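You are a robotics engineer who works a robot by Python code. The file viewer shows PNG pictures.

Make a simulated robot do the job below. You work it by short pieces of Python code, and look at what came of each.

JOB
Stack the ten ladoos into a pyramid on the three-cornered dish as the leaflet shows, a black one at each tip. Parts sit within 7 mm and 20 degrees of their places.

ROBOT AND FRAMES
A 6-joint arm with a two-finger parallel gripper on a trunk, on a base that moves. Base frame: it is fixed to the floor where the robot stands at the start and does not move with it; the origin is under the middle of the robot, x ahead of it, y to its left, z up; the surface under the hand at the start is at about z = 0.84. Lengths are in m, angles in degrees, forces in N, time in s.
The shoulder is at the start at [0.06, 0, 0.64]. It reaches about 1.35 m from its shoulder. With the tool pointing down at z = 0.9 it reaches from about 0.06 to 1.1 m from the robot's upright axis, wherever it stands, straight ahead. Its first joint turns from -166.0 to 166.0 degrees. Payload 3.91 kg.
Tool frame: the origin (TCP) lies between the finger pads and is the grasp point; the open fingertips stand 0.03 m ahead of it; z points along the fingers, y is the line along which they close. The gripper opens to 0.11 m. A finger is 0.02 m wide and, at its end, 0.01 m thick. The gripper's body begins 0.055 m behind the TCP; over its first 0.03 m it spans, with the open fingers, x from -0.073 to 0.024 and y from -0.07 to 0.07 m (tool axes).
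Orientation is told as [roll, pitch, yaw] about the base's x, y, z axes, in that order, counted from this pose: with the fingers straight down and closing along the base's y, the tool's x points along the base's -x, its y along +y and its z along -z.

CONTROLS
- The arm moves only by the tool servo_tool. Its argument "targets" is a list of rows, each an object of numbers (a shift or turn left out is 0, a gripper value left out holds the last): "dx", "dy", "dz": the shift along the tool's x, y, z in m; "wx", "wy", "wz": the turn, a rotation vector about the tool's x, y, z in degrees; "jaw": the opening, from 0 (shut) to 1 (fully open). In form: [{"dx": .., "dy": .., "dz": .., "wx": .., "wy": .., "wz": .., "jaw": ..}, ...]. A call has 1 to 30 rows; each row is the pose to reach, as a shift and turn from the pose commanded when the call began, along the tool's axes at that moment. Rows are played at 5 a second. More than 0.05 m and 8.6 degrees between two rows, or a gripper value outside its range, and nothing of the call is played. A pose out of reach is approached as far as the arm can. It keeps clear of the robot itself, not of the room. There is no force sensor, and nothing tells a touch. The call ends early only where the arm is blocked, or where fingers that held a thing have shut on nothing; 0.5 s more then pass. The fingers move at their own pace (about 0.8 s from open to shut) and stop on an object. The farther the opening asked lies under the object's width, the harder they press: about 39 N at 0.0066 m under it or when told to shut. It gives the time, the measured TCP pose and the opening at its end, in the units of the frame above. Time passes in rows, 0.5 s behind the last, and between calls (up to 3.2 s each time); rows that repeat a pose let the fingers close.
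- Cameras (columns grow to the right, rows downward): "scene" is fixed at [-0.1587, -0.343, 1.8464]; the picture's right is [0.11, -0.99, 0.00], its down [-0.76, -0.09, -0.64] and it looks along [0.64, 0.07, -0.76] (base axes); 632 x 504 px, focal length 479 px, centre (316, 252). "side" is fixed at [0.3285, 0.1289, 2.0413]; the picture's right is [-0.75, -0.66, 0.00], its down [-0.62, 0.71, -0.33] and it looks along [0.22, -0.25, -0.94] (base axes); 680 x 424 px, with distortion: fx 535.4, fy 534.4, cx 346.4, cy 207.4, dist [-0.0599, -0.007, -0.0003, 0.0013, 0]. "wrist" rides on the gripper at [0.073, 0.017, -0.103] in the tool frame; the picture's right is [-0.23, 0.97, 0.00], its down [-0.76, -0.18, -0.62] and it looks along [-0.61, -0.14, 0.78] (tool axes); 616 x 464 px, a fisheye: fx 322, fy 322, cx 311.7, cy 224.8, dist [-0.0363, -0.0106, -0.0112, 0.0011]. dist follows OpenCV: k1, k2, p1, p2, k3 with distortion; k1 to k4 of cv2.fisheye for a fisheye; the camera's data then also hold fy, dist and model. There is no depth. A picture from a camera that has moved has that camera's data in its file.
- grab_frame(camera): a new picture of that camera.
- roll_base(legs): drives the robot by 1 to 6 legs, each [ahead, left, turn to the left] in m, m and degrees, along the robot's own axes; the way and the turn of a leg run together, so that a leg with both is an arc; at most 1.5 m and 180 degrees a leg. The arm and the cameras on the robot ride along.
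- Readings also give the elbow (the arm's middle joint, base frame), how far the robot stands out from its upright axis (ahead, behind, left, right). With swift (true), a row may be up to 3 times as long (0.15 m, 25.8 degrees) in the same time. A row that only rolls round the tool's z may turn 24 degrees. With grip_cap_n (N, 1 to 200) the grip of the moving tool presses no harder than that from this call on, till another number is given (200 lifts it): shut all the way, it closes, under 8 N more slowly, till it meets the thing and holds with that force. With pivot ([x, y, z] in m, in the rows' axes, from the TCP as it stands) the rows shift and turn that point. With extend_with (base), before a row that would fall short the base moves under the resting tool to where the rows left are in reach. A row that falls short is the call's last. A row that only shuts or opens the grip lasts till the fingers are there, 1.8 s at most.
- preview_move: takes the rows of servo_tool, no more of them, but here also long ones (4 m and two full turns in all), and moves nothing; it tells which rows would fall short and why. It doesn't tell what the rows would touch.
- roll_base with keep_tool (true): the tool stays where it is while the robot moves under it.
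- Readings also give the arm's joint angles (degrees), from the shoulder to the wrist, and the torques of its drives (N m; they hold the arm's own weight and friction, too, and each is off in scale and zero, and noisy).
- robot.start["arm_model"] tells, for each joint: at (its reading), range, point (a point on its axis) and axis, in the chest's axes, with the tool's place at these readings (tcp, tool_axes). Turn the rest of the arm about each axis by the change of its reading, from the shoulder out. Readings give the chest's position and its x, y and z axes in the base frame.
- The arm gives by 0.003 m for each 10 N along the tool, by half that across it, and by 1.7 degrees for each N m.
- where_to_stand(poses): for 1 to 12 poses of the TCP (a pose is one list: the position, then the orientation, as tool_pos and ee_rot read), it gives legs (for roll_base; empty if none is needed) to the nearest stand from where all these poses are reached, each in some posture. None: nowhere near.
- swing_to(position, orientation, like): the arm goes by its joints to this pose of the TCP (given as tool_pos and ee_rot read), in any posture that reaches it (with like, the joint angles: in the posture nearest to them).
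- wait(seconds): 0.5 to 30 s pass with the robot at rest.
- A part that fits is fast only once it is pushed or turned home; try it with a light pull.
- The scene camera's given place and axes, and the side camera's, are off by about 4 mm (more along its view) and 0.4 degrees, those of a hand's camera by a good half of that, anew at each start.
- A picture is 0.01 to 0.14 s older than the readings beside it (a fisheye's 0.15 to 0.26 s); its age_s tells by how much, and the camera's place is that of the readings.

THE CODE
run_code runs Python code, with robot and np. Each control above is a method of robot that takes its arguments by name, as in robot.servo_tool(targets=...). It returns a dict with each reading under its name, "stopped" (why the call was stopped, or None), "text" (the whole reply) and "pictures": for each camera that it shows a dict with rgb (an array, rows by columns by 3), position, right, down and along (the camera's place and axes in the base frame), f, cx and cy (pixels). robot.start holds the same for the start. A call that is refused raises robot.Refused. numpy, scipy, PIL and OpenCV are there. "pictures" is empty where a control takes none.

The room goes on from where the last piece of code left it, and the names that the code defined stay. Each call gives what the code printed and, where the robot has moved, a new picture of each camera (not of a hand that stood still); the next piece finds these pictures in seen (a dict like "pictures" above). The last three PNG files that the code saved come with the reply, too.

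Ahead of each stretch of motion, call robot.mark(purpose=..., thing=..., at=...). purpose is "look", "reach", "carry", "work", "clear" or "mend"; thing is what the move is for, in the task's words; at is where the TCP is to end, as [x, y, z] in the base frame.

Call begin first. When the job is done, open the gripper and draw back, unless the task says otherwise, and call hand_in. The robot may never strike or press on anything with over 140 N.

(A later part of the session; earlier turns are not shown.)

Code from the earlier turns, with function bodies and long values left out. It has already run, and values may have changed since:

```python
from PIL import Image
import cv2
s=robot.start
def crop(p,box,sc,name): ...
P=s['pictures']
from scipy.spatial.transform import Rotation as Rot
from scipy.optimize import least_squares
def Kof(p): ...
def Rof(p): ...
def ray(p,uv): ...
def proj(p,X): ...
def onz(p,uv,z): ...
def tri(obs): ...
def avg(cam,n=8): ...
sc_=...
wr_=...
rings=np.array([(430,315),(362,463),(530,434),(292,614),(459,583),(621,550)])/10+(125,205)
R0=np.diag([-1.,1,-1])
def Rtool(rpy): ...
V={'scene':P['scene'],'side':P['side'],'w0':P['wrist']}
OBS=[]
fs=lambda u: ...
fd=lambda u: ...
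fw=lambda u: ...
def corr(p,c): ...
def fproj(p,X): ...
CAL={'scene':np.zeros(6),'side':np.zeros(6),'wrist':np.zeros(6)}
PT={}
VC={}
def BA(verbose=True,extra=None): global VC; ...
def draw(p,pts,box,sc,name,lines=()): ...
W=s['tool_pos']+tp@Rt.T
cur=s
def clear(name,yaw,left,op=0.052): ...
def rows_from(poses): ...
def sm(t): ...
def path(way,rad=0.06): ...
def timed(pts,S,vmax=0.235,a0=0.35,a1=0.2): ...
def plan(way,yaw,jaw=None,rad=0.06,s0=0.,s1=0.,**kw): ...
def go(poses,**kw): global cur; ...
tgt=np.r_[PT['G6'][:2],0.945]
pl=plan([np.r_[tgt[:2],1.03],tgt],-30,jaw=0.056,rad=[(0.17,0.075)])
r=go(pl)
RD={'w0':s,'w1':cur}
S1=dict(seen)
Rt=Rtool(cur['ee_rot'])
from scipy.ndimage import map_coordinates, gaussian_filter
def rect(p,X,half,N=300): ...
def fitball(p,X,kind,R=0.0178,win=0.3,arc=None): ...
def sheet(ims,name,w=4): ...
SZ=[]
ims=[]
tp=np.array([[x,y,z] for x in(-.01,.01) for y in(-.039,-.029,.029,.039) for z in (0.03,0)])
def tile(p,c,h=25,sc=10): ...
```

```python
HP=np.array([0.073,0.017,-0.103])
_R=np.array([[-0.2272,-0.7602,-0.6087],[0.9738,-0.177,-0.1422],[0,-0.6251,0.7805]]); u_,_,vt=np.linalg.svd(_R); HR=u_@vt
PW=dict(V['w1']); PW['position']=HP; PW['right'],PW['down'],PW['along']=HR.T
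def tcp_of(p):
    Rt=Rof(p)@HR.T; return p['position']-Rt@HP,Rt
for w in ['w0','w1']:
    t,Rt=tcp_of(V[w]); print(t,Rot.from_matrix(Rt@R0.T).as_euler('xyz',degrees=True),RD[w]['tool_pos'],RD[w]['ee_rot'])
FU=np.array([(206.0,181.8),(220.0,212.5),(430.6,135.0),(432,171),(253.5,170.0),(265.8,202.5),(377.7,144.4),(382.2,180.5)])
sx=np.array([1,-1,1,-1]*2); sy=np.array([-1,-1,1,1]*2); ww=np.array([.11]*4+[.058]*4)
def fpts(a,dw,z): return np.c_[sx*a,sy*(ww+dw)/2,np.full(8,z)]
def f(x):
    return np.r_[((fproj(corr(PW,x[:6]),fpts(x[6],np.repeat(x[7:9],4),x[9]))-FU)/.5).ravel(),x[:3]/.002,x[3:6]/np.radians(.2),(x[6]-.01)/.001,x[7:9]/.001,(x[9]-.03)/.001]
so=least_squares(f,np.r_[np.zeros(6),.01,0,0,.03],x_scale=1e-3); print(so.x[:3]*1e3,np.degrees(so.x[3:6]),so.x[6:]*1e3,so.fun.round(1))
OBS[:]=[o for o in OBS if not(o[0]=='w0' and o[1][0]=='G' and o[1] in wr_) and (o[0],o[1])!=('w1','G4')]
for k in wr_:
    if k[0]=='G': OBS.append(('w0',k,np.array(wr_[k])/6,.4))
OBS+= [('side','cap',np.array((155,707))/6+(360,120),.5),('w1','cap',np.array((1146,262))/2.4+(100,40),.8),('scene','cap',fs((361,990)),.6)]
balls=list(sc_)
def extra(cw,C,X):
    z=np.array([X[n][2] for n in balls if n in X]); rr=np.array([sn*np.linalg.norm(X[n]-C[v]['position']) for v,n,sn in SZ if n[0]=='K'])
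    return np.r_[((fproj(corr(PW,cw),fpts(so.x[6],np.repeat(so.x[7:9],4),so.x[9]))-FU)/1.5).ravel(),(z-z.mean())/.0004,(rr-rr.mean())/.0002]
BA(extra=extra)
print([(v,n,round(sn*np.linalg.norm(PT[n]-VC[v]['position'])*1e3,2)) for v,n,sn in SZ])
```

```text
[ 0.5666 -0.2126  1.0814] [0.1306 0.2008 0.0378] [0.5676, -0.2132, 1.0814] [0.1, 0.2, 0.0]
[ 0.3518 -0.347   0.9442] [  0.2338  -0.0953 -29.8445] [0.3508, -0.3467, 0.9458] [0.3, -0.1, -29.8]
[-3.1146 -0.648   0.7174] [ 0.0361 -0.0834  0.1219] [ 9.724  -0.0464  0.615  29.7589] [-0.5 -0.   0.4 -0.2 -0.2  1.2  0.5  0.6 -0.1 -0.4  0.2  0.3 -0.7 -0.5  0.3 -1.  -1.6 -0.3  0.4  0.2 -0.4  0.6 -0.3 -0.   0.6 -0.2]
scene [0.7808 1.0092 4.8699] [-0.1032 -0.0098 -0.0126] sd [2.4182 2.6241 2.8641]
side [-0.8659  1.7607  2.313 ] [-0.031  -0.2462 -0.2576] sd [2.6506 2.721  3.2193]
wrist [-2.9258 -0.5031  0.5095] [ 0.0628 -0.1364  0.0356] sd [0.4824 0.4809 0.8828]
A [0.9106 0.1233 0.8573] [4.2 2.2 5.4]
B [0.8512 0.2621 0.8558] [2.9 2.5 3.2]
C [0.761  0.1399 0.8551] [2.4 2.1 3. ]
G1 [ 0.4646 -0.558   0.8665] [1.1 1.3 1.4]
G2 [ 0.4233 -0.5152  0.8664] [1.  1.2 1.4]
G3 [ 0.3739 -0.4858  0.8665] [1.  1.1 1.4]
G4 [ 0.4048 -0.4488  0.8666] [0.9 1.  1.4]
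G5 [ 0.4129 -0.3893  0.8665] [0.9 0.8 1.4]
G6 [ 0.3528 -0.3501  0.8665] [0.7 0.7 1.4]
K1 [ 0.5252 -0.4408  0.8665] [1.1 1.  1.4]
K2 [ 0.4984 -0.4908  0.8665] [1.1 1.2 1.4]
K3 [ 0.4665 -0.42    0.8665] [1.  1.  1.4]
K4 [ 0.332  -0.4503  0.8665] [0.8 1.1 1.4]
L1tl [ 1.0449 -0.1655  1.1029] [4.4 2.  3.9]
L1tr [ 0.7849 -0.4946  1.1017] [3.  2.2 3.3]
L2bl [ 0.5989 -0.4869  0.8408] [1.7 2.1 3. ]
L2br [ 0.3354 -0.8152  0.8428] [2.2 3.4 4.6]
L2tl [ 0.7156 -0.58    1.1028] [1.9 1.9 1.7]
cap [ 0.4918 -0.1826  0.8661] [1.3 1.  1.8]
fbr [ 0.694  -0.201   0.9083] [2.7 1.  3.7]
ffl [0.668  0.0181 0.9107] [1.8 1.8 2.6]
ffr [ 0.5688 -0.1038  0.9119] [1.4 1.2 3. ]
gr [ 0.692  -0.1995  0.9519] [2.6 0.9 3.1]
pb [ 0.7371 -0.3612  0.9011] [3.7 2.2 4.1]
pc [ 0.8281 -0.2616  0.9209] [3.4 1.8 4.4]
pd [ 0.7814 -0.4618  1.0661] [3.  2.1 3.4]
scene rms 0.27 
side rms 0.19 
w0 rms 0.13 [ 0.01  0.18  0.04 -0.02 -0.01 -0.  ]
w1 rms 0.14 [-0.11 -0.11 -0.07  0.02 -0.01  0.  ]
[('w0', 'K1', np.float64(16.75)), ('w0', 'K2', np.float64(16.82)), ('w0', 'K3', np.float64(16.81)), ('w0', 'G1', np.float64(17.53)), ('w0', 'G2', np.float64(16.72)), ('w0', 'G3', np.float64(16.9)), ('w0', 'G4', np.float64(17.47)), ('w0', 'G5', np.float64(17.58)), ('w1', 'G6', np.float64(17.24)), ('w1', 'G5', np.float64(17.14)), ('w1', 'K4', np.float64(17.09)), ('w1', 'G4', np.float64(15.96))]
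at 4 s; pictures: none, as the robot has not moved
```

```python
LOG=[]
def sync():
    global cur,W
    W=robot.grab_frame(camera='wrist')['pictures']['wrist']; t,Rt=tcp_of(W)
    cur=dict(cur); cur.setdefault('raw',(cur['tool_pos'],cur['ee_rot'])); cur['tool_pos']=t; cur['ee_rot']=Rot.from_matrix(Rt@R0.T).as_euler('xyz',degrees=True)
def go(poses,**kw):
    global cur
    cur=robot.servo_tool(targets=rows_from(poses),**kw); sync(); LOG.append((poses[-1],cur,W))
    print('rows',len(poses),'t',cur['clock'],'pos',cur['tool_pos'],'err',np.round((cur['tool_pos']-poses[-1][0])*1e3,1),'rawerr',np.round((np.array(cur['raw'][0])-poses[-1][0])*1e3,1),'rot',cur['ee_rot'].round(2),'w',cur['width'],'stopped',cur['stopped'])
    return cur
sync()
g=PT['G6']+[0,0,0.024]
robot.mark(purpose='reach',thing='golden ladoo',at=g.tolist())
pl=plan([g],-30)
pl.append((g,[0,0,-30],0.0))
go(pl,grip_cap_n=8)
V['w2']=W
p=corr(W,CAL['wrist']); b=fitball(p,PT['G6'],'G'); print(b['uv'],fproj(p,PT['G6']),b['sin']*np.linalg.norm(PT['G6']-p['position'])); sheet([b['im']],'a.png',1)
crop(W,(200,110,460,300),4,'b.png')
```

```text
rows 6 t 7.4 pos [ 0.3536 -0.3497  0.8905] err [0.8 0.4 0. ] rawerr [1.1 1.2 2.6] rot [ -0.3    0.12 -30.31] w 0.0336 stopped None
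[318.7862 180.2642] [[317.3987 179.7455]] 0.01697404396194508
at 7 s; pictures: scene, wrist, side, a.png, b.png
```

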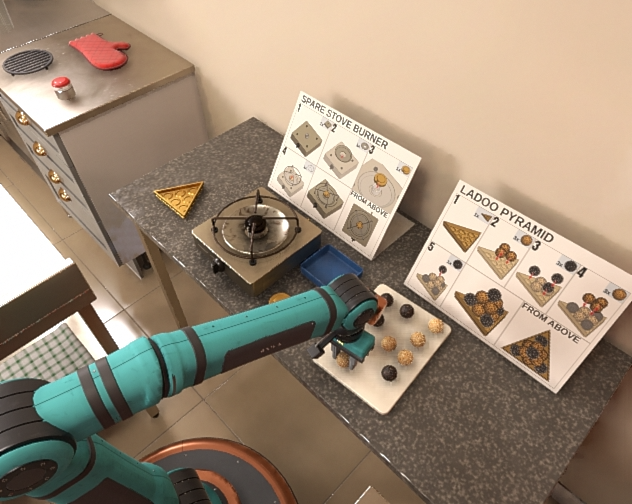

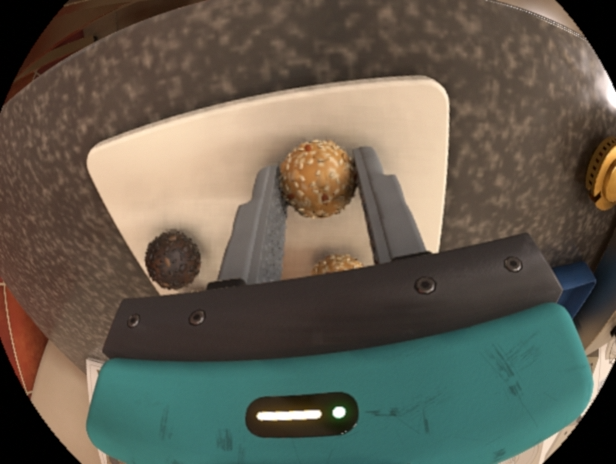

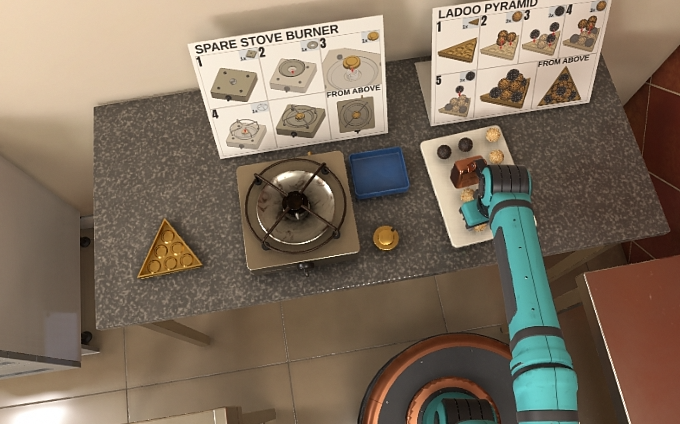

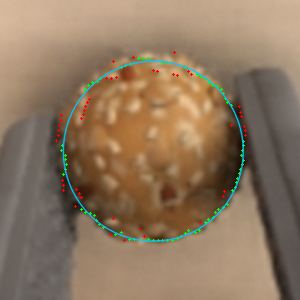

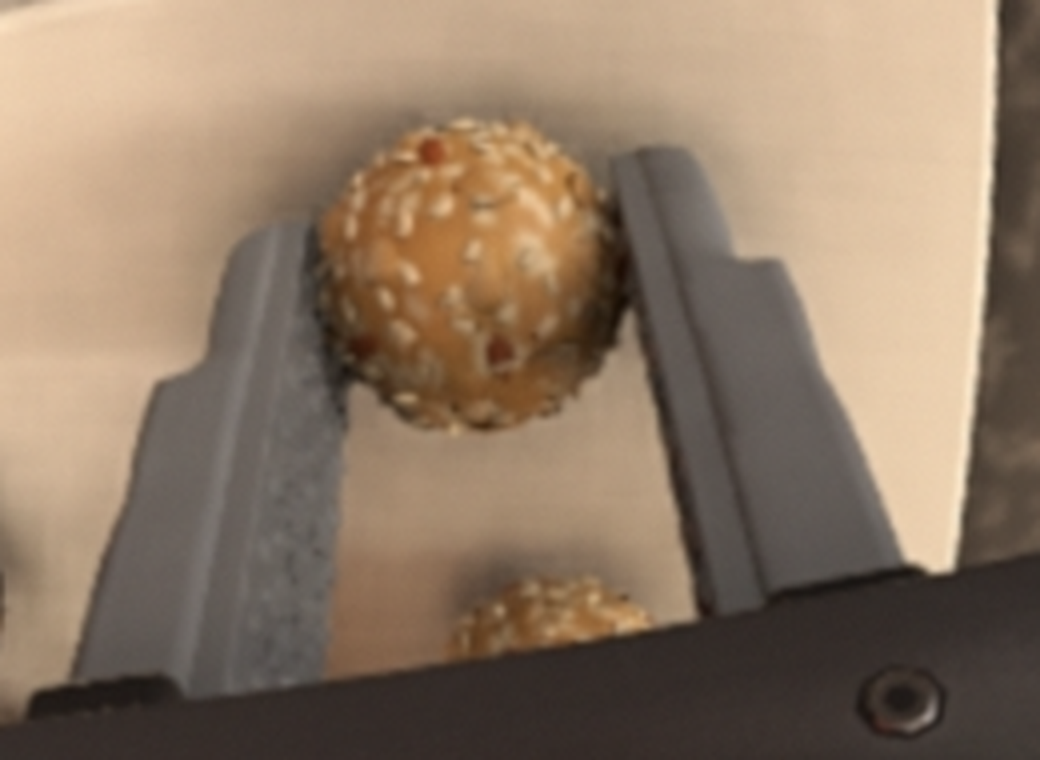

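```python
b=fitball(p,PT['K4'],'K'); print(b['uv'],fproj(p,PT['K4'])); OBS.append(('w2','K4',b['uv'],.4)); SZ.append(('w2','K4',b['sin']))
BA(False,extra); print(PT['K4'],CAL['wrist'])
# commanded pose, tracked from the rows given so far
def compose(pose,ref,tgt):
    (p,R),(pr,Rr),(pt,Rt_)=pose,ref,tgt
    return p+R@Rr.T@(pt-pr),R@Rr.T@Rt_
CMD=tcp_of(V['w0'])
CMD=compose(CMD,(np.array(s['tool_pos']),Rtool(s['ee_rot'])),(tgt,Rtool([0,0,-30])))
CMD=compose(CMD,tcp_of(V['w1']),(g,Rtool([0,0,-30])))
eul=lambda R:Rot.from_matrix(R@R0.T).as_euler('xyz',degrees=True)
print(CMD[0],eul(CMD[1]),cur['tool_pos'])
def rows_from(poses):
    p0,Rc=CMD; rows=[]
    for pos,rpy,jaw in poses:
        d=Rc.T@(np.array(pos)-p0); w=Rot.from_matrix(Rc.T@Rtool(rpy)).as_rotvec(degrees=True)
        r=dict(dx=d[0],dy=d[1],dz=d[2],wx=w[0],wy=w[1],wz=w[2]); 
        if jaw is not None: r['jaw']=float(np.clip(jaw/0.11,0,1))
        rows.append({k:round(float(v),6) for k,v in r.items()})
    return rows
def plan(way,yaw,jaw=None,rad=0.06,s0=0.,s1=0.,**kw):
    pts,S=path([CMD[0]]+list(way),rad); Q,sq=timed(pts,S,**kw); r0=eul(CMD[1]); r1=np.array([0,0,yaw]); out=[]
    for q,a in zip(Q,sq):
        t=sm((a-s0)/(S[-1]-s1-s0)); out.append((q,r0+(r1-r0)*t,None if jaw is None or t<0.3 else jaw))
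    return out
def go(poses,**kw):
    global cur,CMD
    cur=robot.servo_tool(targets=rows_from(poses),**kw); CMD=(np.array(poses[-1][0],float),Rtool(poses[-1][1])); sync(); LOG.append((poses[-1],cur,W))
    print('rows',len(poses),'t',cur['clock'],'pos',cur['tool_pos'],'err',np.round((cur['tool_pos']-poses[-1][0])*1e3,1),'rawerr',np.round((np.array(cur['raw'][0])-poses[-1][0])*1e3,1),'rot',cur['ee_rot'].round(2),'w',cur['width'],'stopped',cur['stopped'])
    if cur['stopped']: raise RuntimeError(cur['text'])
    return cur
def places(c,ang,a):
    # ang: direction from the centre to corner A
    o={}
    for i,(k,m) in enumerate([('A','BC'),('B','CA'),('C','AB')]):
        t=np.radians(ang+120*i); u=np.array([np.cos(t),np.sin(t)])
        o[k]=c+u*2*a/3**.5; o[m]=c-u*a/3**.5; o[k+'2']=c+u*a/3**.5
    o['T']=c.copy(); return o
c=np.mean([PT[k][:2] for k in 'ABC'],0); angs=[(np.degrees(np.arctan2(*(PT[k][:2]-c)[::-1]))-120*i+180)%360-180 for i,k in enumerate('ABC')]; print(c,angs)
PL=places(c,np.mean(angs),0.038); print(PL); print(onz(VC['side'],rings,0.845))
ZT=1.05
def arc(to,yaw,jaw=None,up=0.03,dn=0.015,zt=ZT,**kw):
    a=CMD[0]; to=np.array(to,float)
    return plan([np.r_[a[:2],zt],np.r_[to[:2],zt],to],yaw,jaw,rad=[(zt-a[2]-up,0.16),(0.16,zt-to[2]-dn)],s0=up+0.04,s1=dn+0.05,**kw)
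def stove_clear(pl):
    m=1; c=(PT['fbr']+PT['ffl'])[:2]/2; e=np.array([.79,-.613]); f=np.array([.613,.79])
    Q=np.array([q[0] for q in pl]); t=np.linspace(0,len(Q)-1,400); Q=np.stack([np.interp(t,np.arange(len(Q)),Q[:,i]) for i in range(3)],1)
    for q in Q:
        d=q[:2]-c; h=np.hypot(max(abs(d@e)-.125,0),max(abs(d@f)-.125,0)); m=min(m,np.hypot(max(h-.035,0),max(q[2]-.043-.957,0)))
    return round(m,3)
h=np.r_[PL['BC'],0.935]; pl=arc(h,-36.5); print(len(pl),stove_clear(pl),robot.preview_move(targets=rows_from(pl))['text'])
robot.mark(purpose='carry',thing='golden ladoo',at=[*map(float,PL['BC']),0.886])
go(pl); V['w3']=W
crop(W,(120,40,520,300),3,'b.png')
```

```text
[172.9462 260.5593] [[171.8273 260.1639]]
[ 0.3322 -0.4497  0.8669] [-0.003  -0.0005  0.0005  0.0011 -0.0021  0.001 ]
[ 0.3524 -0.3503  0.8913] [ -0.208    0.1107 -30.1182] [ 0.3536 -0.3497  0.8905]
[0.8406 0.1748] [np.float64(-36.637801053645745), np.float64(-36.74066219906146), np.float64(-36.24285944944438)]
{'A': array([0.8759, 0.1487]), 'BC': array([0.823 , 0.1879]), 'A2': array([0.8583, 0.1617]), 'B': array([0.8456, 0.2184]), 'CA': array([0.8381, 0.153 ]), 'B2': array([0.8431, 0.1966]), 'C': array([0.8004, 0.1573]), 'AB': array([0.8608, 0.1835]), 'C2': array([0.8205, 0.1661]), 'T': array([0.8406, 0.1748])}
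[[0.8757 0.1485 0.845 ]
 [0.8609 0.1833 0.845 ]
 [0.8366 0.1522 0.845 ]
 [0.8462 0.2183 0.845 ]
 [0.8226 0.1873 0.845 ]
 [0.8003 0.1567 0.845 ]]
24 0.049 every row is in reach
rows 24 t 13.4 pos [0.8233 0.1892 0.9349] err [ 0.3  1.3 -0.1] rawerr [-0.6  0.9  1.5] rot [  0.21  -0.1  -36.66] w 0.0336 stopped None
at 13 s; pictures: scene, wrist, side, b.png
```

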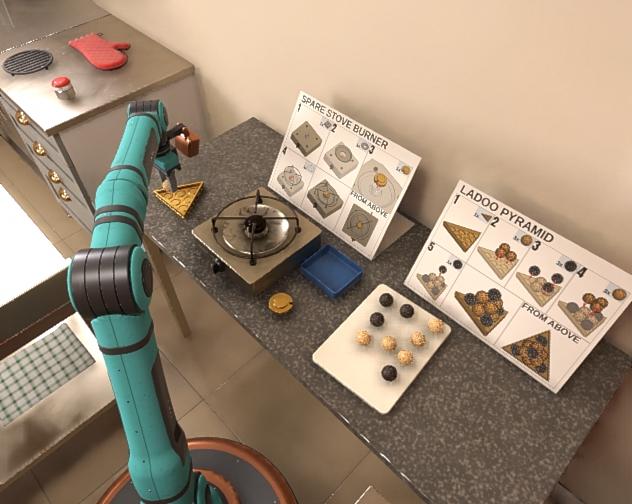

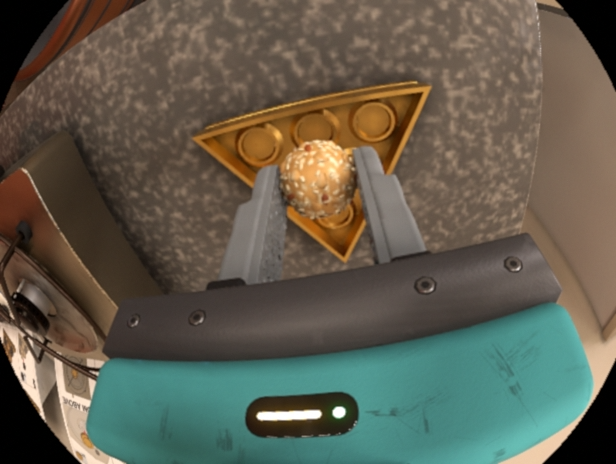

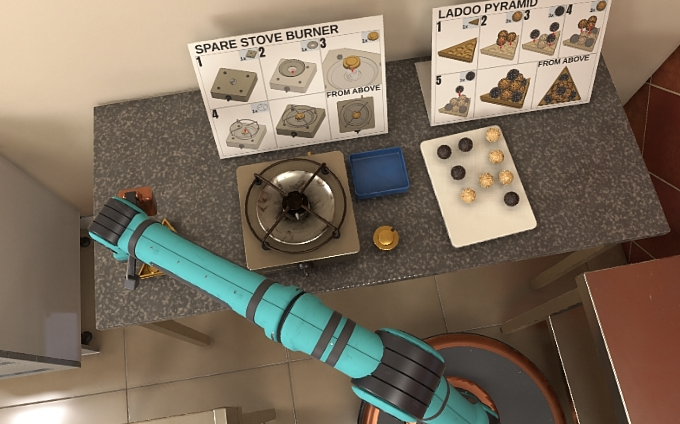

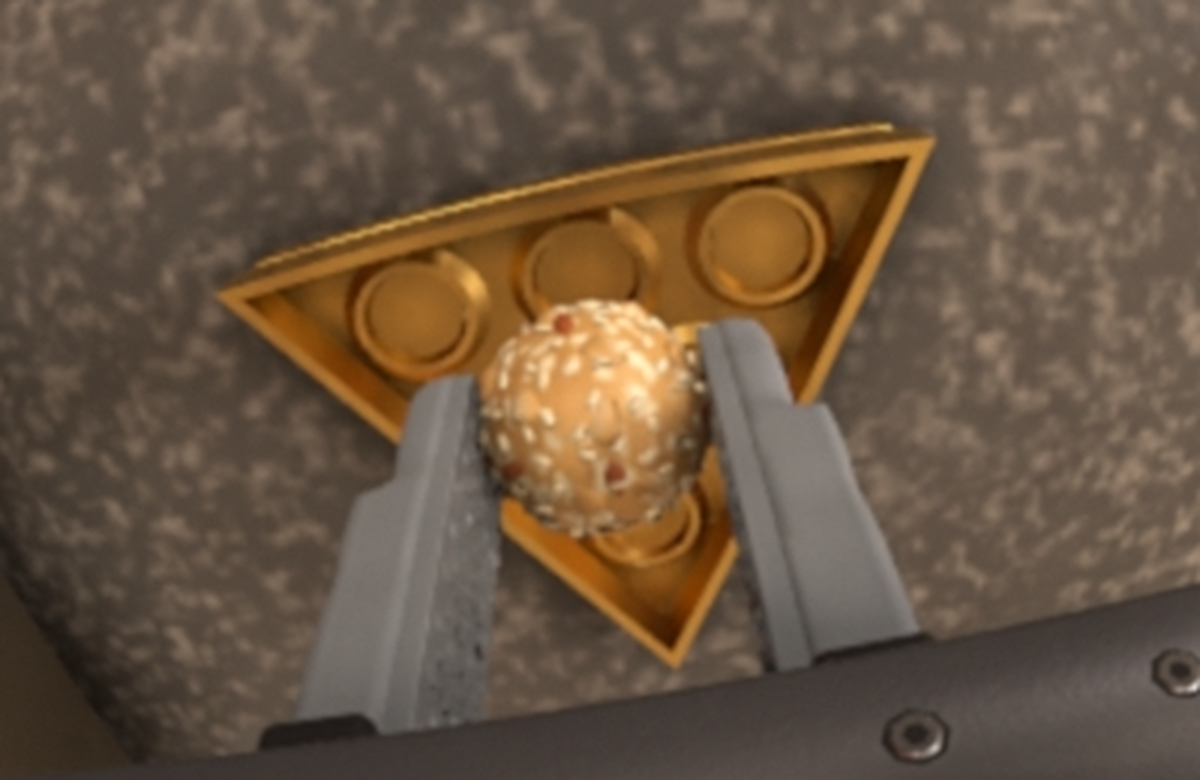

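```python
f3=lambda u:np.array(u)/3+(120,40)
OBS+=[('w3','C',f3((216,294)),.5),('w3','B',f3((937,137)),.5),('w3','A',f3((678,669)),.5)]
for n,u in zip(['rA','rAB','rCA','rB','rBC','rC'],rings): OBS.append(('side',n,u,.5))
OBS+=[('w3','rC',f3((414,313)),.8),('w3','rB',f3((760,241)),.8),('w3','rBC',f3((586,275)),1.)]
for n,u in {'rB':(340,340),'rAB':(485,310),'rBC':(432,412)}.items(): OBS.append(('scene',n,np.array(u)/12+(140,168),.7))
for n,u in {'rB':(583,560),'rAB':(445,655),'rBC':(510,483)}.items(): OBS.append(('w0',n,np.array(u)/10+(520,160),.7))
BA(False,extra)
for n in ['A','B','C','rB','rBC','rC','rAB','G5']: print(n,PT[n])
print([np.linalg.norm(PT[a]-PT[b]) for a,b in ['AB','BC','CA',('rB','rC')]],CAL['wrist'])
def ortho(p,c,z,half=0.1,N=1000):
    g=(np.arange(N)-(N-1)/2)/(N/2)*half; gx,gy=np.meshgrid(g,-g)
    u=fproj(p,np.c_[c[0]+gx.ravel(),c[1]+gy.ravel(),np.full(N*N,z)]).reshape(N,N,2).astype(np.float32)-.5
    return cv2.remap(p['rgb'],u[...,0],u[...,1],cv2.INTER_CUBIC),(lambda X:((X[0]-c[0])/half*N/2+(N-1)/2,-(X[1]-c[1])/half*N/2+(N-1)/2))
c=np.mean([PT[k][:2] for k in 'ABC'],0); angs=[(np.degrees(np.arctan2(*(PT[k][:2]-c)[::-1]))-120*i+180)%360-180 for i,k in enumerate('ABC')]; print(c,angs)
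PL=places(c,np.mean(angs),0.0375); print(PL)
im,m=ortho(VC['w3'],c,0.846)
for k in ['A','B','C','AB','BC','CA']:
    u=np.array(m(PL[k])); cv2.circle(im,tuple((u*16).astype(int).tolist()),int(0.012*5000*16),(0,255,255),1,cv2.LINE_AA,4); cv2.circle(im,tuple(u.astype(int).tolist()),2,(255,0,0),-1)
Image.fromarray(im).save('a.png'); crop(W,(290,70,440,170),8,'b.png')
def held(kind,z=None,**kw):
    p=corr(dict(PW,rgb=W['rgb']),CAL['wrist']); b=fitball(p,[0,0,0.025],kind,R=0.0172,win=.2,**kw)
    X=p['position']+b['dir']*0.017/b['sin']; 
    Xz=p['position']+b['dir']*((z if z else X[2])-p['position'][2])/b['dir'][2]
    print('held: by size',(X*1e3).round(1),'by height',(Xz*1e3).round(1),'n',round(b['n'],2)); return Xz,b['im']
X,im=held('G',0.0237); sheet([im],'c.png',1)
```

```text
A [0.9111 0.1222 0.8575]
B [0.8523 0.2602 0.8566]
C [0.7621 0.1388 0.8555]
rB [0.8468 0.2171 0.8453]
rBC [0.8242 0.1865 0.8446]
rC [0.8011 0.156  0.8447]
rAB [0.8619 0.1824 0.8449]
G5 [ 0.4128 -0.389   0.8671]
[np.float64(0.15001536098789905), np.float64(0.15130186100344628), np.float64(0.14992022249599926), np.float64(0.07631234620832605)] [-0.0028 -0.0006  0.0005  0.0005 -0.0038  0.0019]
[0.8418 0.1738] [np.float64(-36.658002107840275), np.float64(-36.91686787341962), np.float64(-36.32939827260907)]
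{'A': array([0.8766, 0.1479]), 'BC': array([0.8245, 0.1867]), 'A2': array([0.8592, 0.1608]), 'B': array([0.8468, 0.2168]), 'CA': array([0.8393, 0.1522]), 'B2': array([0.8443, 0.1953]), 'C': array([0.8021, 0.1566]), 'AB': array([0.8617, 0.1823]), 'C2': array([0.822 , 0.1652]), 'T': array([0.8418, 0.1738])}
held: by size [-3.4 -1.2 31.5] by height [ 1.1 -0.3 23.7] n 0.44
at 13 s; pictures: a.png, b.png, c.png
```

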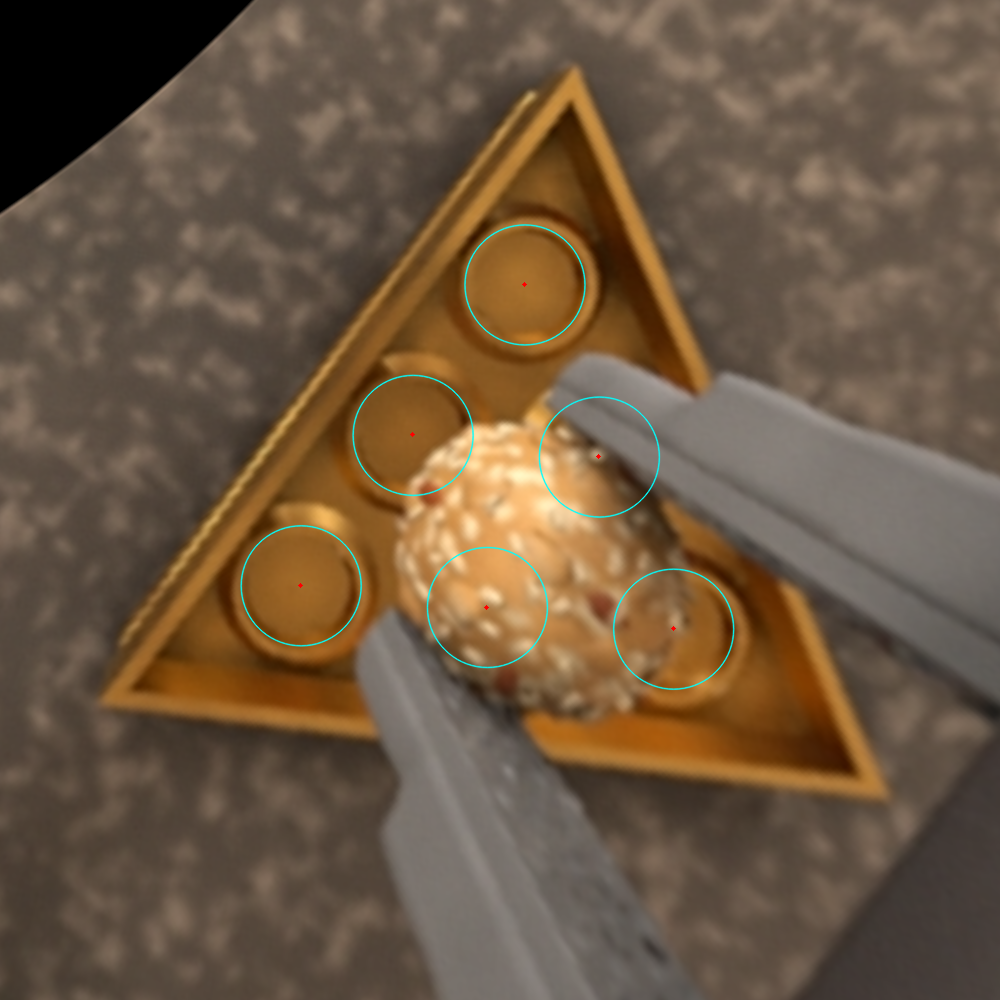

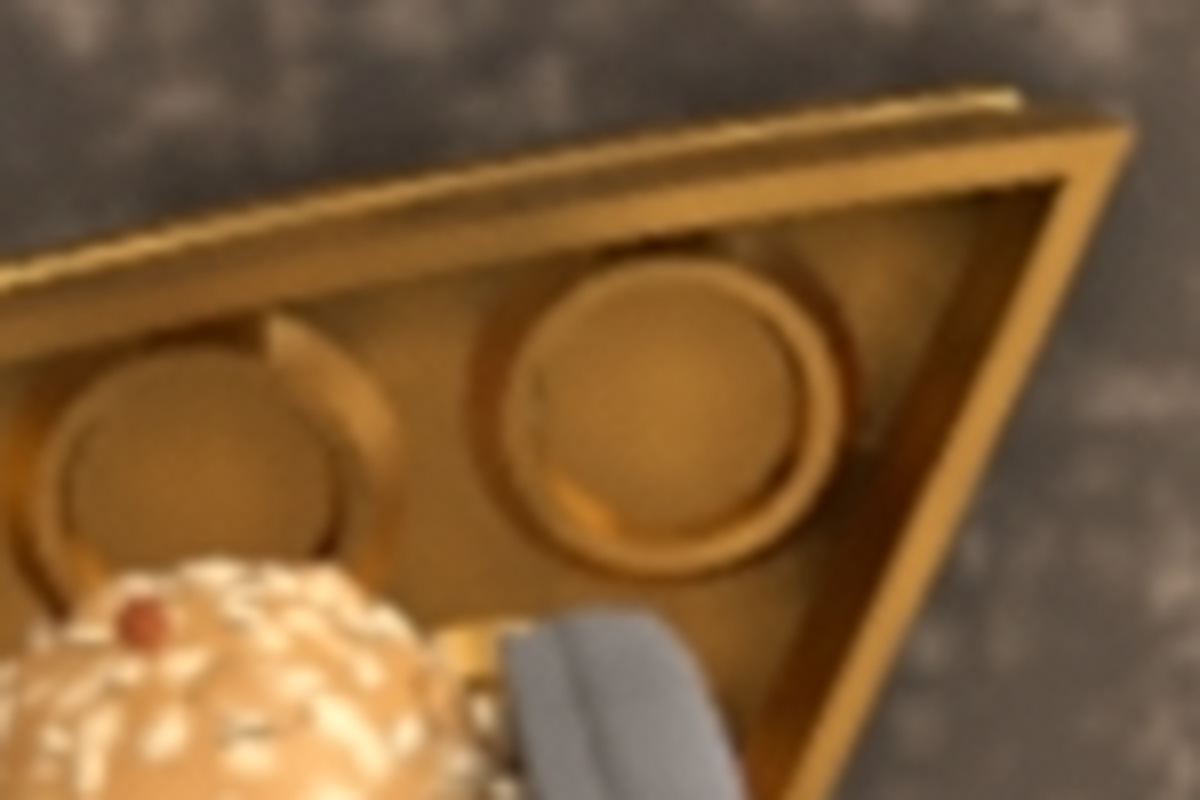

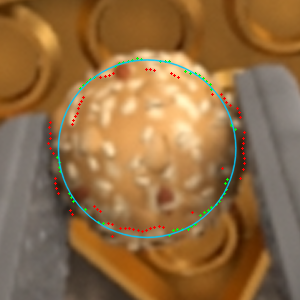

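```python
PL=places(np.array([0.8417,0.1736]),-36.65,0.038)
def put(place,zc,X,yaw,k=0.7,op=0.046):
    err=cur['tool_pos']-CMD[0]; t=np.r_[place,zc]-Rtool([0,0,yaw])@X-k*err*[1,1,0]
    pl=plan([np.r_[t[:2],(t[2]+CMD[0][2])/2],t],yaw,a0=0.2,a1=0.08); pl.append((t,[0,0,yaw],None))
    if op: pl.append((t,[0,0,yaw],op))
    go(pl); print('ball at',cur['tool_pos']+Rtool(cur['ee_rot'])@X,'want',place,zc)
put(PL['BC'],0.861,np.array([0.0008,0,0.0237]),-36.6)
V['w4']=W
crop(W,(150,60,510,300),3.3,'b.png'); X,im=held('G',0.0237); sheet([im],'c.png',1)
```

```text
rows 9 t 15.5 pos [0.8244 0.1843 0.8848] err [-0.1 -1.   0.1] rawerr [ 0.7 -0.5  1.5] rot [  0.12  -0.07 -36.67] w 0.0457 stopped None
ball at [0.8238 0.1848 0.8611] want [0.8241 0.1867] 0.861
held: by size [-3.  -1.4 32.9] by height [ 2.2 -0.3 23.7] n 0.52
at 16 s; pictures: scene, wrist, side, b.png, c.png
```

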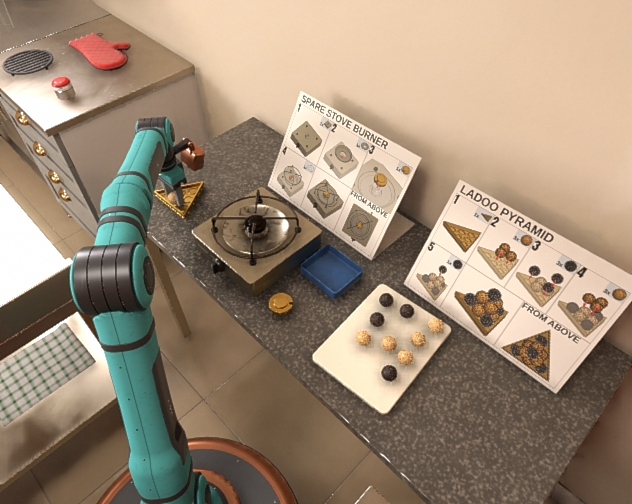

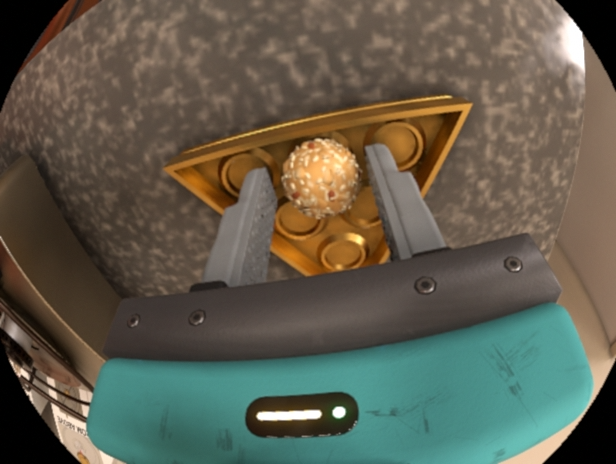

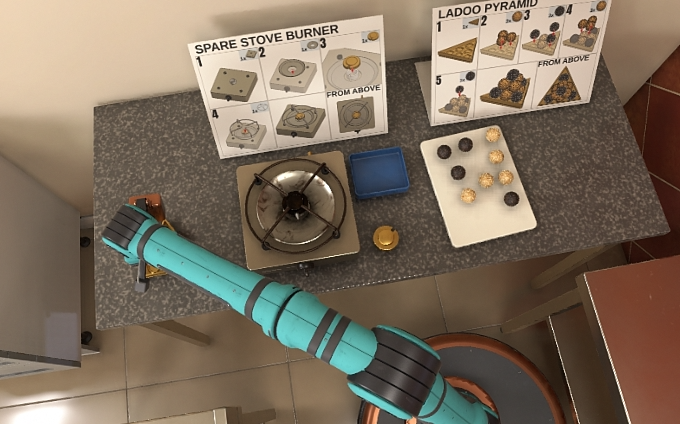

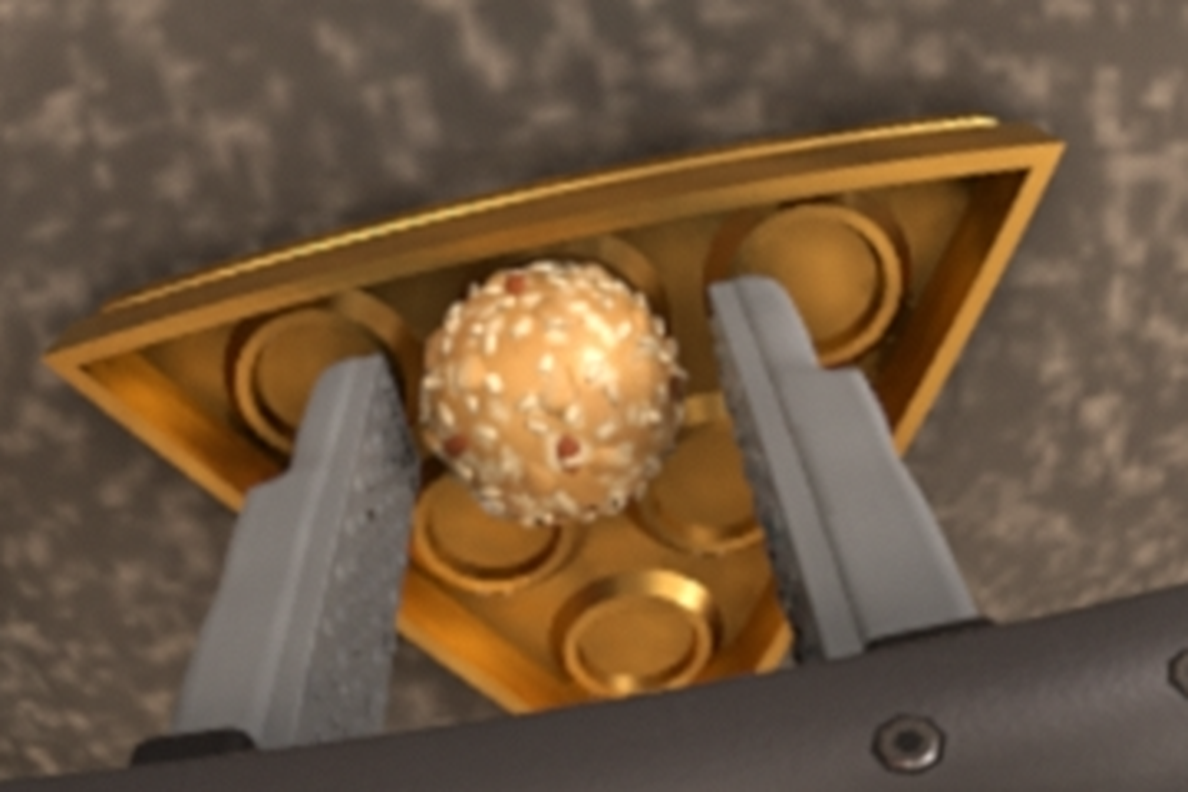

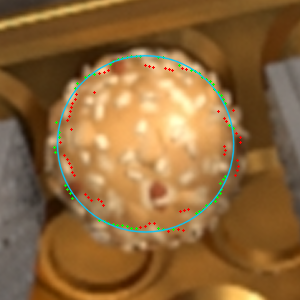

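```python
f4=lambda u:np.array(u)/3.3+(150,60)
OBS+=[('w4','C',f4((43,359)),.5),('w4','B',f4((1067,143)),.5),('w4','rB',f4((813,284)),1.),('w4','rA',f4((637,637)),1.)]
BA(False,extra)
for n in ['A','B','C','rA','rB','rC','G5']: print(n,PT[n])
print(CAL['wrist'], np.mean([PT[k] for k in 'ABC'],0), np.mean([PT['r'+k] for k in 'ABC'],0))
left=[n for n in balls if n!='G6']
def still(names):
    p=robot.grab_frame(camera='side')['pictures']['side']; out={}
    for n in names:
        u=np.round(fproj(VC['side'],PT[n])[0]).astype(int); a=P['side']['rgb'][u[1]-9:u[1]+9,u[0]-9:u[0]+9].astype(np.float32)[...,2].copy(); b=p['rgb'][u[1]-12:u[1]+12,u[0]-12:u[0]+12].astype(np.float32)[...,2].copy()
        M=np.array([[1,0,3],[0,1,3]],np.float32); cc,M=cv2.findTransformECC(a,b,M,cv2.MOTION_TRANSLATION,(3,50,1e-5),None,1); out[n]=round(float(np.hypot(*(M[:,2]-3))*2.4),1)
    print('moved on the mat, mm',out); return out
still(left)
for n in left:
    if n[0]=='G': print(n,[(y,round(clear(n,y,left,0.046)*1e3)) for y in range(-75,46,15)])
def pick(n,yaw,depth,thing):
    assert still([n])[n]<1.5
    g=np.r_[PT[n][:2],PT[n][2]+0.03-depth]; pl=arc(g,yaw,dn=0.05,up=0.035); pl.append((g,[0,0,yaw],0.0))
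    pv=robot.preview_move(targets=rows_from(pl))['text']; print(len(pl),'stove',stove_clear(pl),'neighbours',round(clear(n,yaw,left,0.046),3),pv); assert stove_clear(pl)>0.03 and pv.startswith('every')
    robot.mark(purpose='reach',thing=thing,at=g.tolist()); go(pl); left.remove(n)
    X,im=held(n[0],cur['tool_pos'][2]-PT[n][2]); print('by map',(Rtool(cur['ee_rot']).T@(PT[n]-cur['tool_pos'])*1e3).round(1)); sheet([im],'c.png',1); return X
X=pick('G5',-50,0.006,'golden ladoo')
```

```text
A [0.9108 0.1224 0.8574]
B [0.8521 0.2605 0.8562]
C [0.7617 0.1389 0.8557]
rA [0.8763 0.1476 0.8445]
rB [0.8466 0.2173 0.8453]
rC [0.8008 0.1561 0.8447]
G5 [ 0.4127 -0.3889  0.8671]
[-0.0028 -0.0005  0.0005  0.0011 -0.0035  0.0017] [0.8415 0.174  0.8565] [0.8412 0.1737 0.8448]
moved on the mat, mm {'K1': 0.1, 'K2': 0.0, 'K3': 0.1, 'K4': 0.1, 'G1': 0.1, 'G2': 0.1, 'G3': 0.2, 'G4': 0.0, 'G5': 0.0}
G1 [(-75, 24), (-60, 24), (-45, 22), (-30, 23), (-15, 22), (0, 14), (15, 8), (30, 6), (45, 7)]
G2 [(-75, 14), (-60, 22), (-45, 26), (-30, 24), (-15, 18), (0, 14), (15, 8), (30, 6), (45, 4)]
G3 [(-75, 0), (-60, -5), (-45, -4), (-30, -5), (-15, -4), (0, 3), (15, 6), (30, 2), (45, 3)]
G4 [(-75, 0), (-60, -5), (-45, -4), (-30, -5), (-15, -4), (0, 3), (15, 7), (30, 12), (45, 17)]
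G5 [(-75, 17), (-60, 19), (-45, 12), (-30, 7), (-15, 7), (0, 7), (15, 7), (30, 11), (45, 8)]
moved on the mat, mm {'G5': 0.0}
26 stove 0.049 neighbours 0.014 every row is in reach
rows 26 t 23.3 pos [ 0.413  -0.3886  0.8928] err [0.3 0.3 1.7] rawerr [0.5 1.2 1.5] rot [ -0.22   0.13 -49.85] w 0.0338 stopped None
held: by size [ 3.3  0.5 21.7] by height [ 1.1  0.1 25.7] n 0.58
by map [-0.1 -0.3 25.7]
at 23 s; pictures: scene, wrist, side, c.png
```

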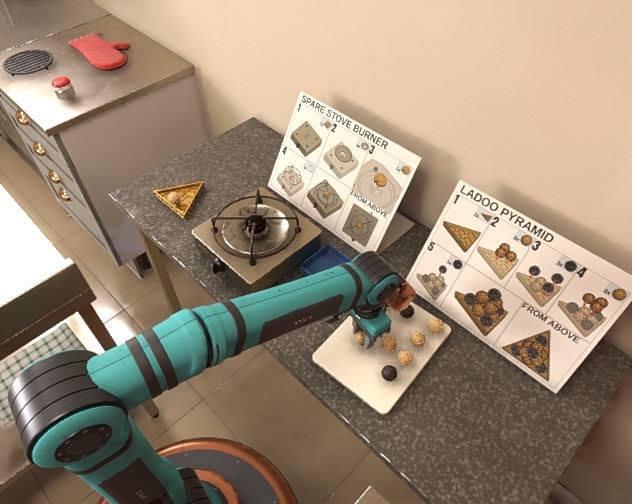

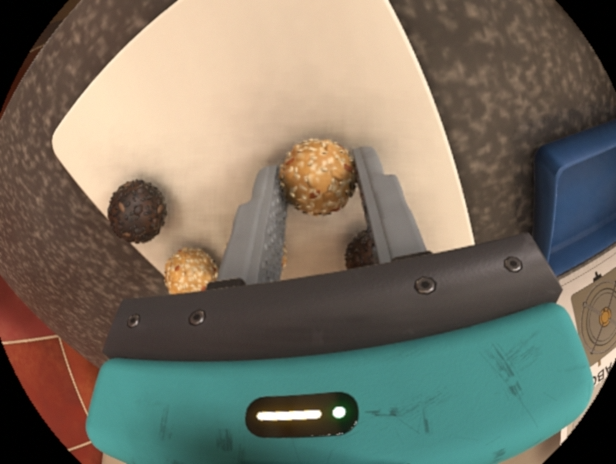

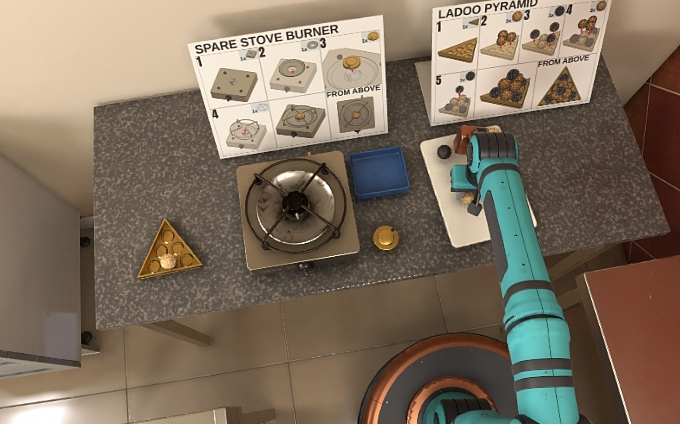

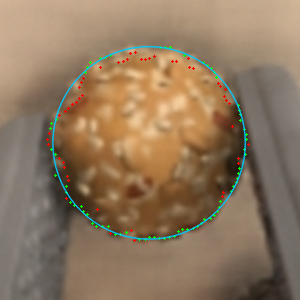

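```python
PL=places(np.array([0.8414,0.1738]),-36.65,0.038); Z1=0.8607
def circ(p,X,R=0.017):
    d=X-p['position']; L=np.linalg.norm(d); d=d/L; e1=np.cross(d,[0.3,0.5,1]); e1/=np.linalg.norm(e1); e2=np.cross(d,e1); t=np.linspace(0,2*np.pi,60)[:,None]
    return X+R/np.sqrt(1-(R/L)**2)*(np.cos(t)*e1+np.sin(t)*e2)
def rim():
    t=np.linspace(0,1,20)[:,None]; return [PT[a]*(1-t)+PT[b]*t for a,b in ['AB','BC','CA']]
done={'BC':np.r_[PL['BC'],Z1]}
def dishview(name='a.png'):
    ims=[]
    for c,box in [('side',(125,205,215,290)),('scene',(135,150,225,235))]:
        p=corr(robot.grab_frame(camera=c)['pictures'][c],CAL[c]); draw(p,[],box,7,'t.bmp',rim()+[circ(p,X) for X in done.values()]); ims.append(np.array(Image.open('t.bmp')))
    sheet(ims,name,2)
def handview(name='b.png',more=()):
    p=corr(W,CAL['wrist']); draw(p,[],(140,40,520,300),3,name,rim()+[circ(p,X) for X in list(done.values())+list(more)])
dishview()
BIAS=np.array([0.0002,0.001,0.])
def carry(key,zc,X,yaw,thing,dn=0.05,zt=ZT):
    t=np.r_[PL[key],zc]-Rtool([0,0,yaw])@X; pl=arc(t-BIAS,yaw,up=0.04,dn=dn,a1=0.1,zt=zt)
    pv=robot.preview_move(targets=rows_from(pl))['text']; print(len(pl),'stove',stove_clear(pl),pv); assert stove_clear(pl)>0.03 and pv.startswith('every')
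    robot.mark(purpose='carry',thing=thing,at=t.tolist()); go(pl)
    print('ball off its place, mm',((cur['tool_pos']+Rtool(cur['ee_rot'])@X-np.r_[PL[key],zc])*1e3).round(1),cur['joint torques']); handview(more=[np.r_[PL[key],zc]])
X=np.array([0.0005,0,0.0255])
carry('AB',Z1+0.0005,X,23.3,'golden ladoo')
```

```text
28 stove 0.05 every row is in reach
rows 28 t 29.8 pos [0.861  0.1842 0.8882] err [-0.8  2.5  1.5] rawerr [0.9 0.9 1.5] rot [-0.05  0.1  23.15] w 0.0338 stopped None
ball off its place, mm [-1.1  1.5  1.5] [2.65, -41.44, -1.06, -19.02, -0.38, -0.08, 0.0]
at 30 s; pictures: scene, wrist, side, a.png, b.png
```

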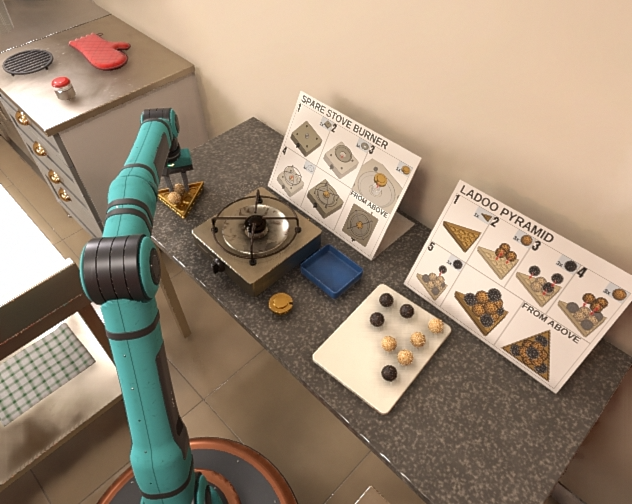

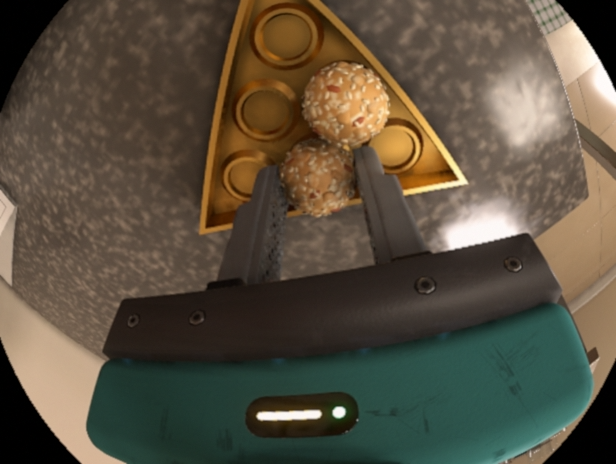

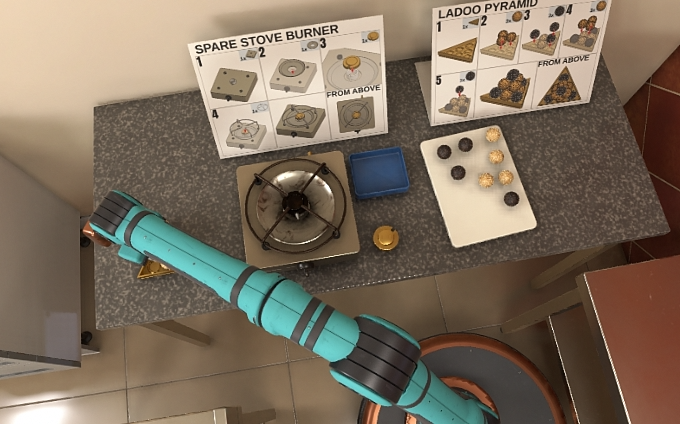

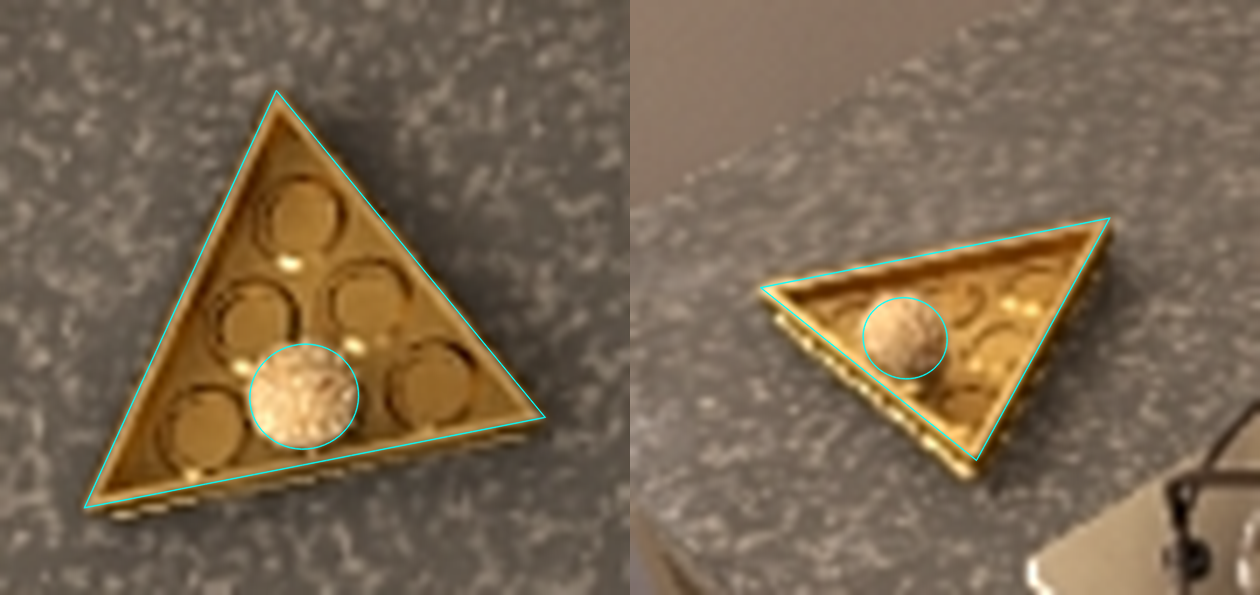

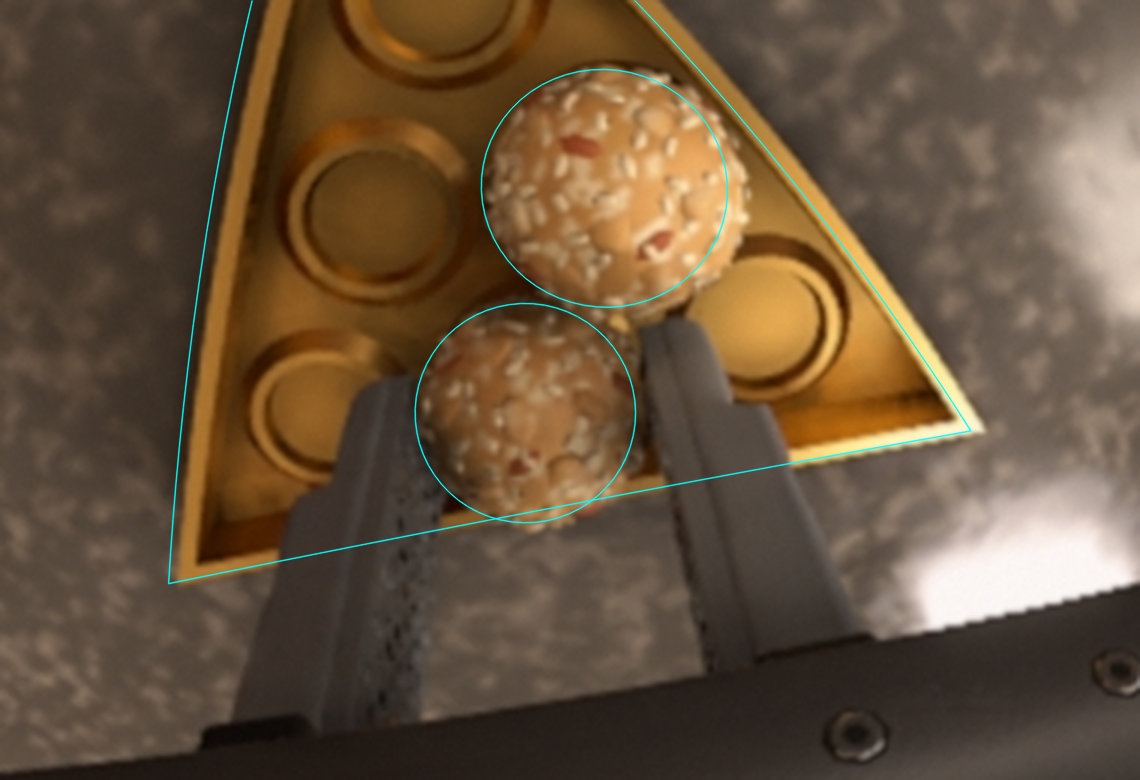

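```python
V['w6']=W; f6=lambda u:np.array(u)/3+(140,40)
OBS+=[('w6','A',f6((178,586)),.5),('w6','B',f6((988,432)),.5),('w6','rCA',f6((376,213)),1.),('w6','rB',f6((766,323)),1.)]
def release(key,zc,thing,op=0.046):
    robot.mark(purpose='clear',thing=thing,at=CMD[0].tolist()); w0=W
    go([(CMD[0],eul(CMD[1]),op)]); done[key]=np.r_[PL[key],zc]
    crop(np.hstack([w0['rgb'][50:290,190:450],W['rgb'][50:290,190:450]]),(0,0,520,240),2.6,'b.png')
release('AB',Z1,'golden ladoo')
X=pick('G4',35,0.007,'golden ladoo'); dishview()
```

```text
rows 1 t 30.4 pos [0.8619 0.1813 0.8866] err [ 0.1 -0.4 -0.1] rawerr [ 1.4 -0.3  0.1] rot [ 0.07  0.17 23.15] w 0.0461 stopped None
moved on the mat, mm {'G4': 0.4}
27 stove 0.05 neighbours 0.015 every row is in reach
rows 27 t 38.3 pos [ 0.4059 -0.449   0.8913] err [ 1.3 -0.7  1.2] rawerr [1.7 0.7 2.7] rot [-0.07  0.07 35.09] w 0.0339 stopped None
held: by size [-2.8 -0.3 27.5] by height [-0.9  0.1 24.2] n 0.62
by map [ 0.6  1.3 24.2]
at 38 s; pictures: scene, wrist, side, b.png, c.png, a.png
```

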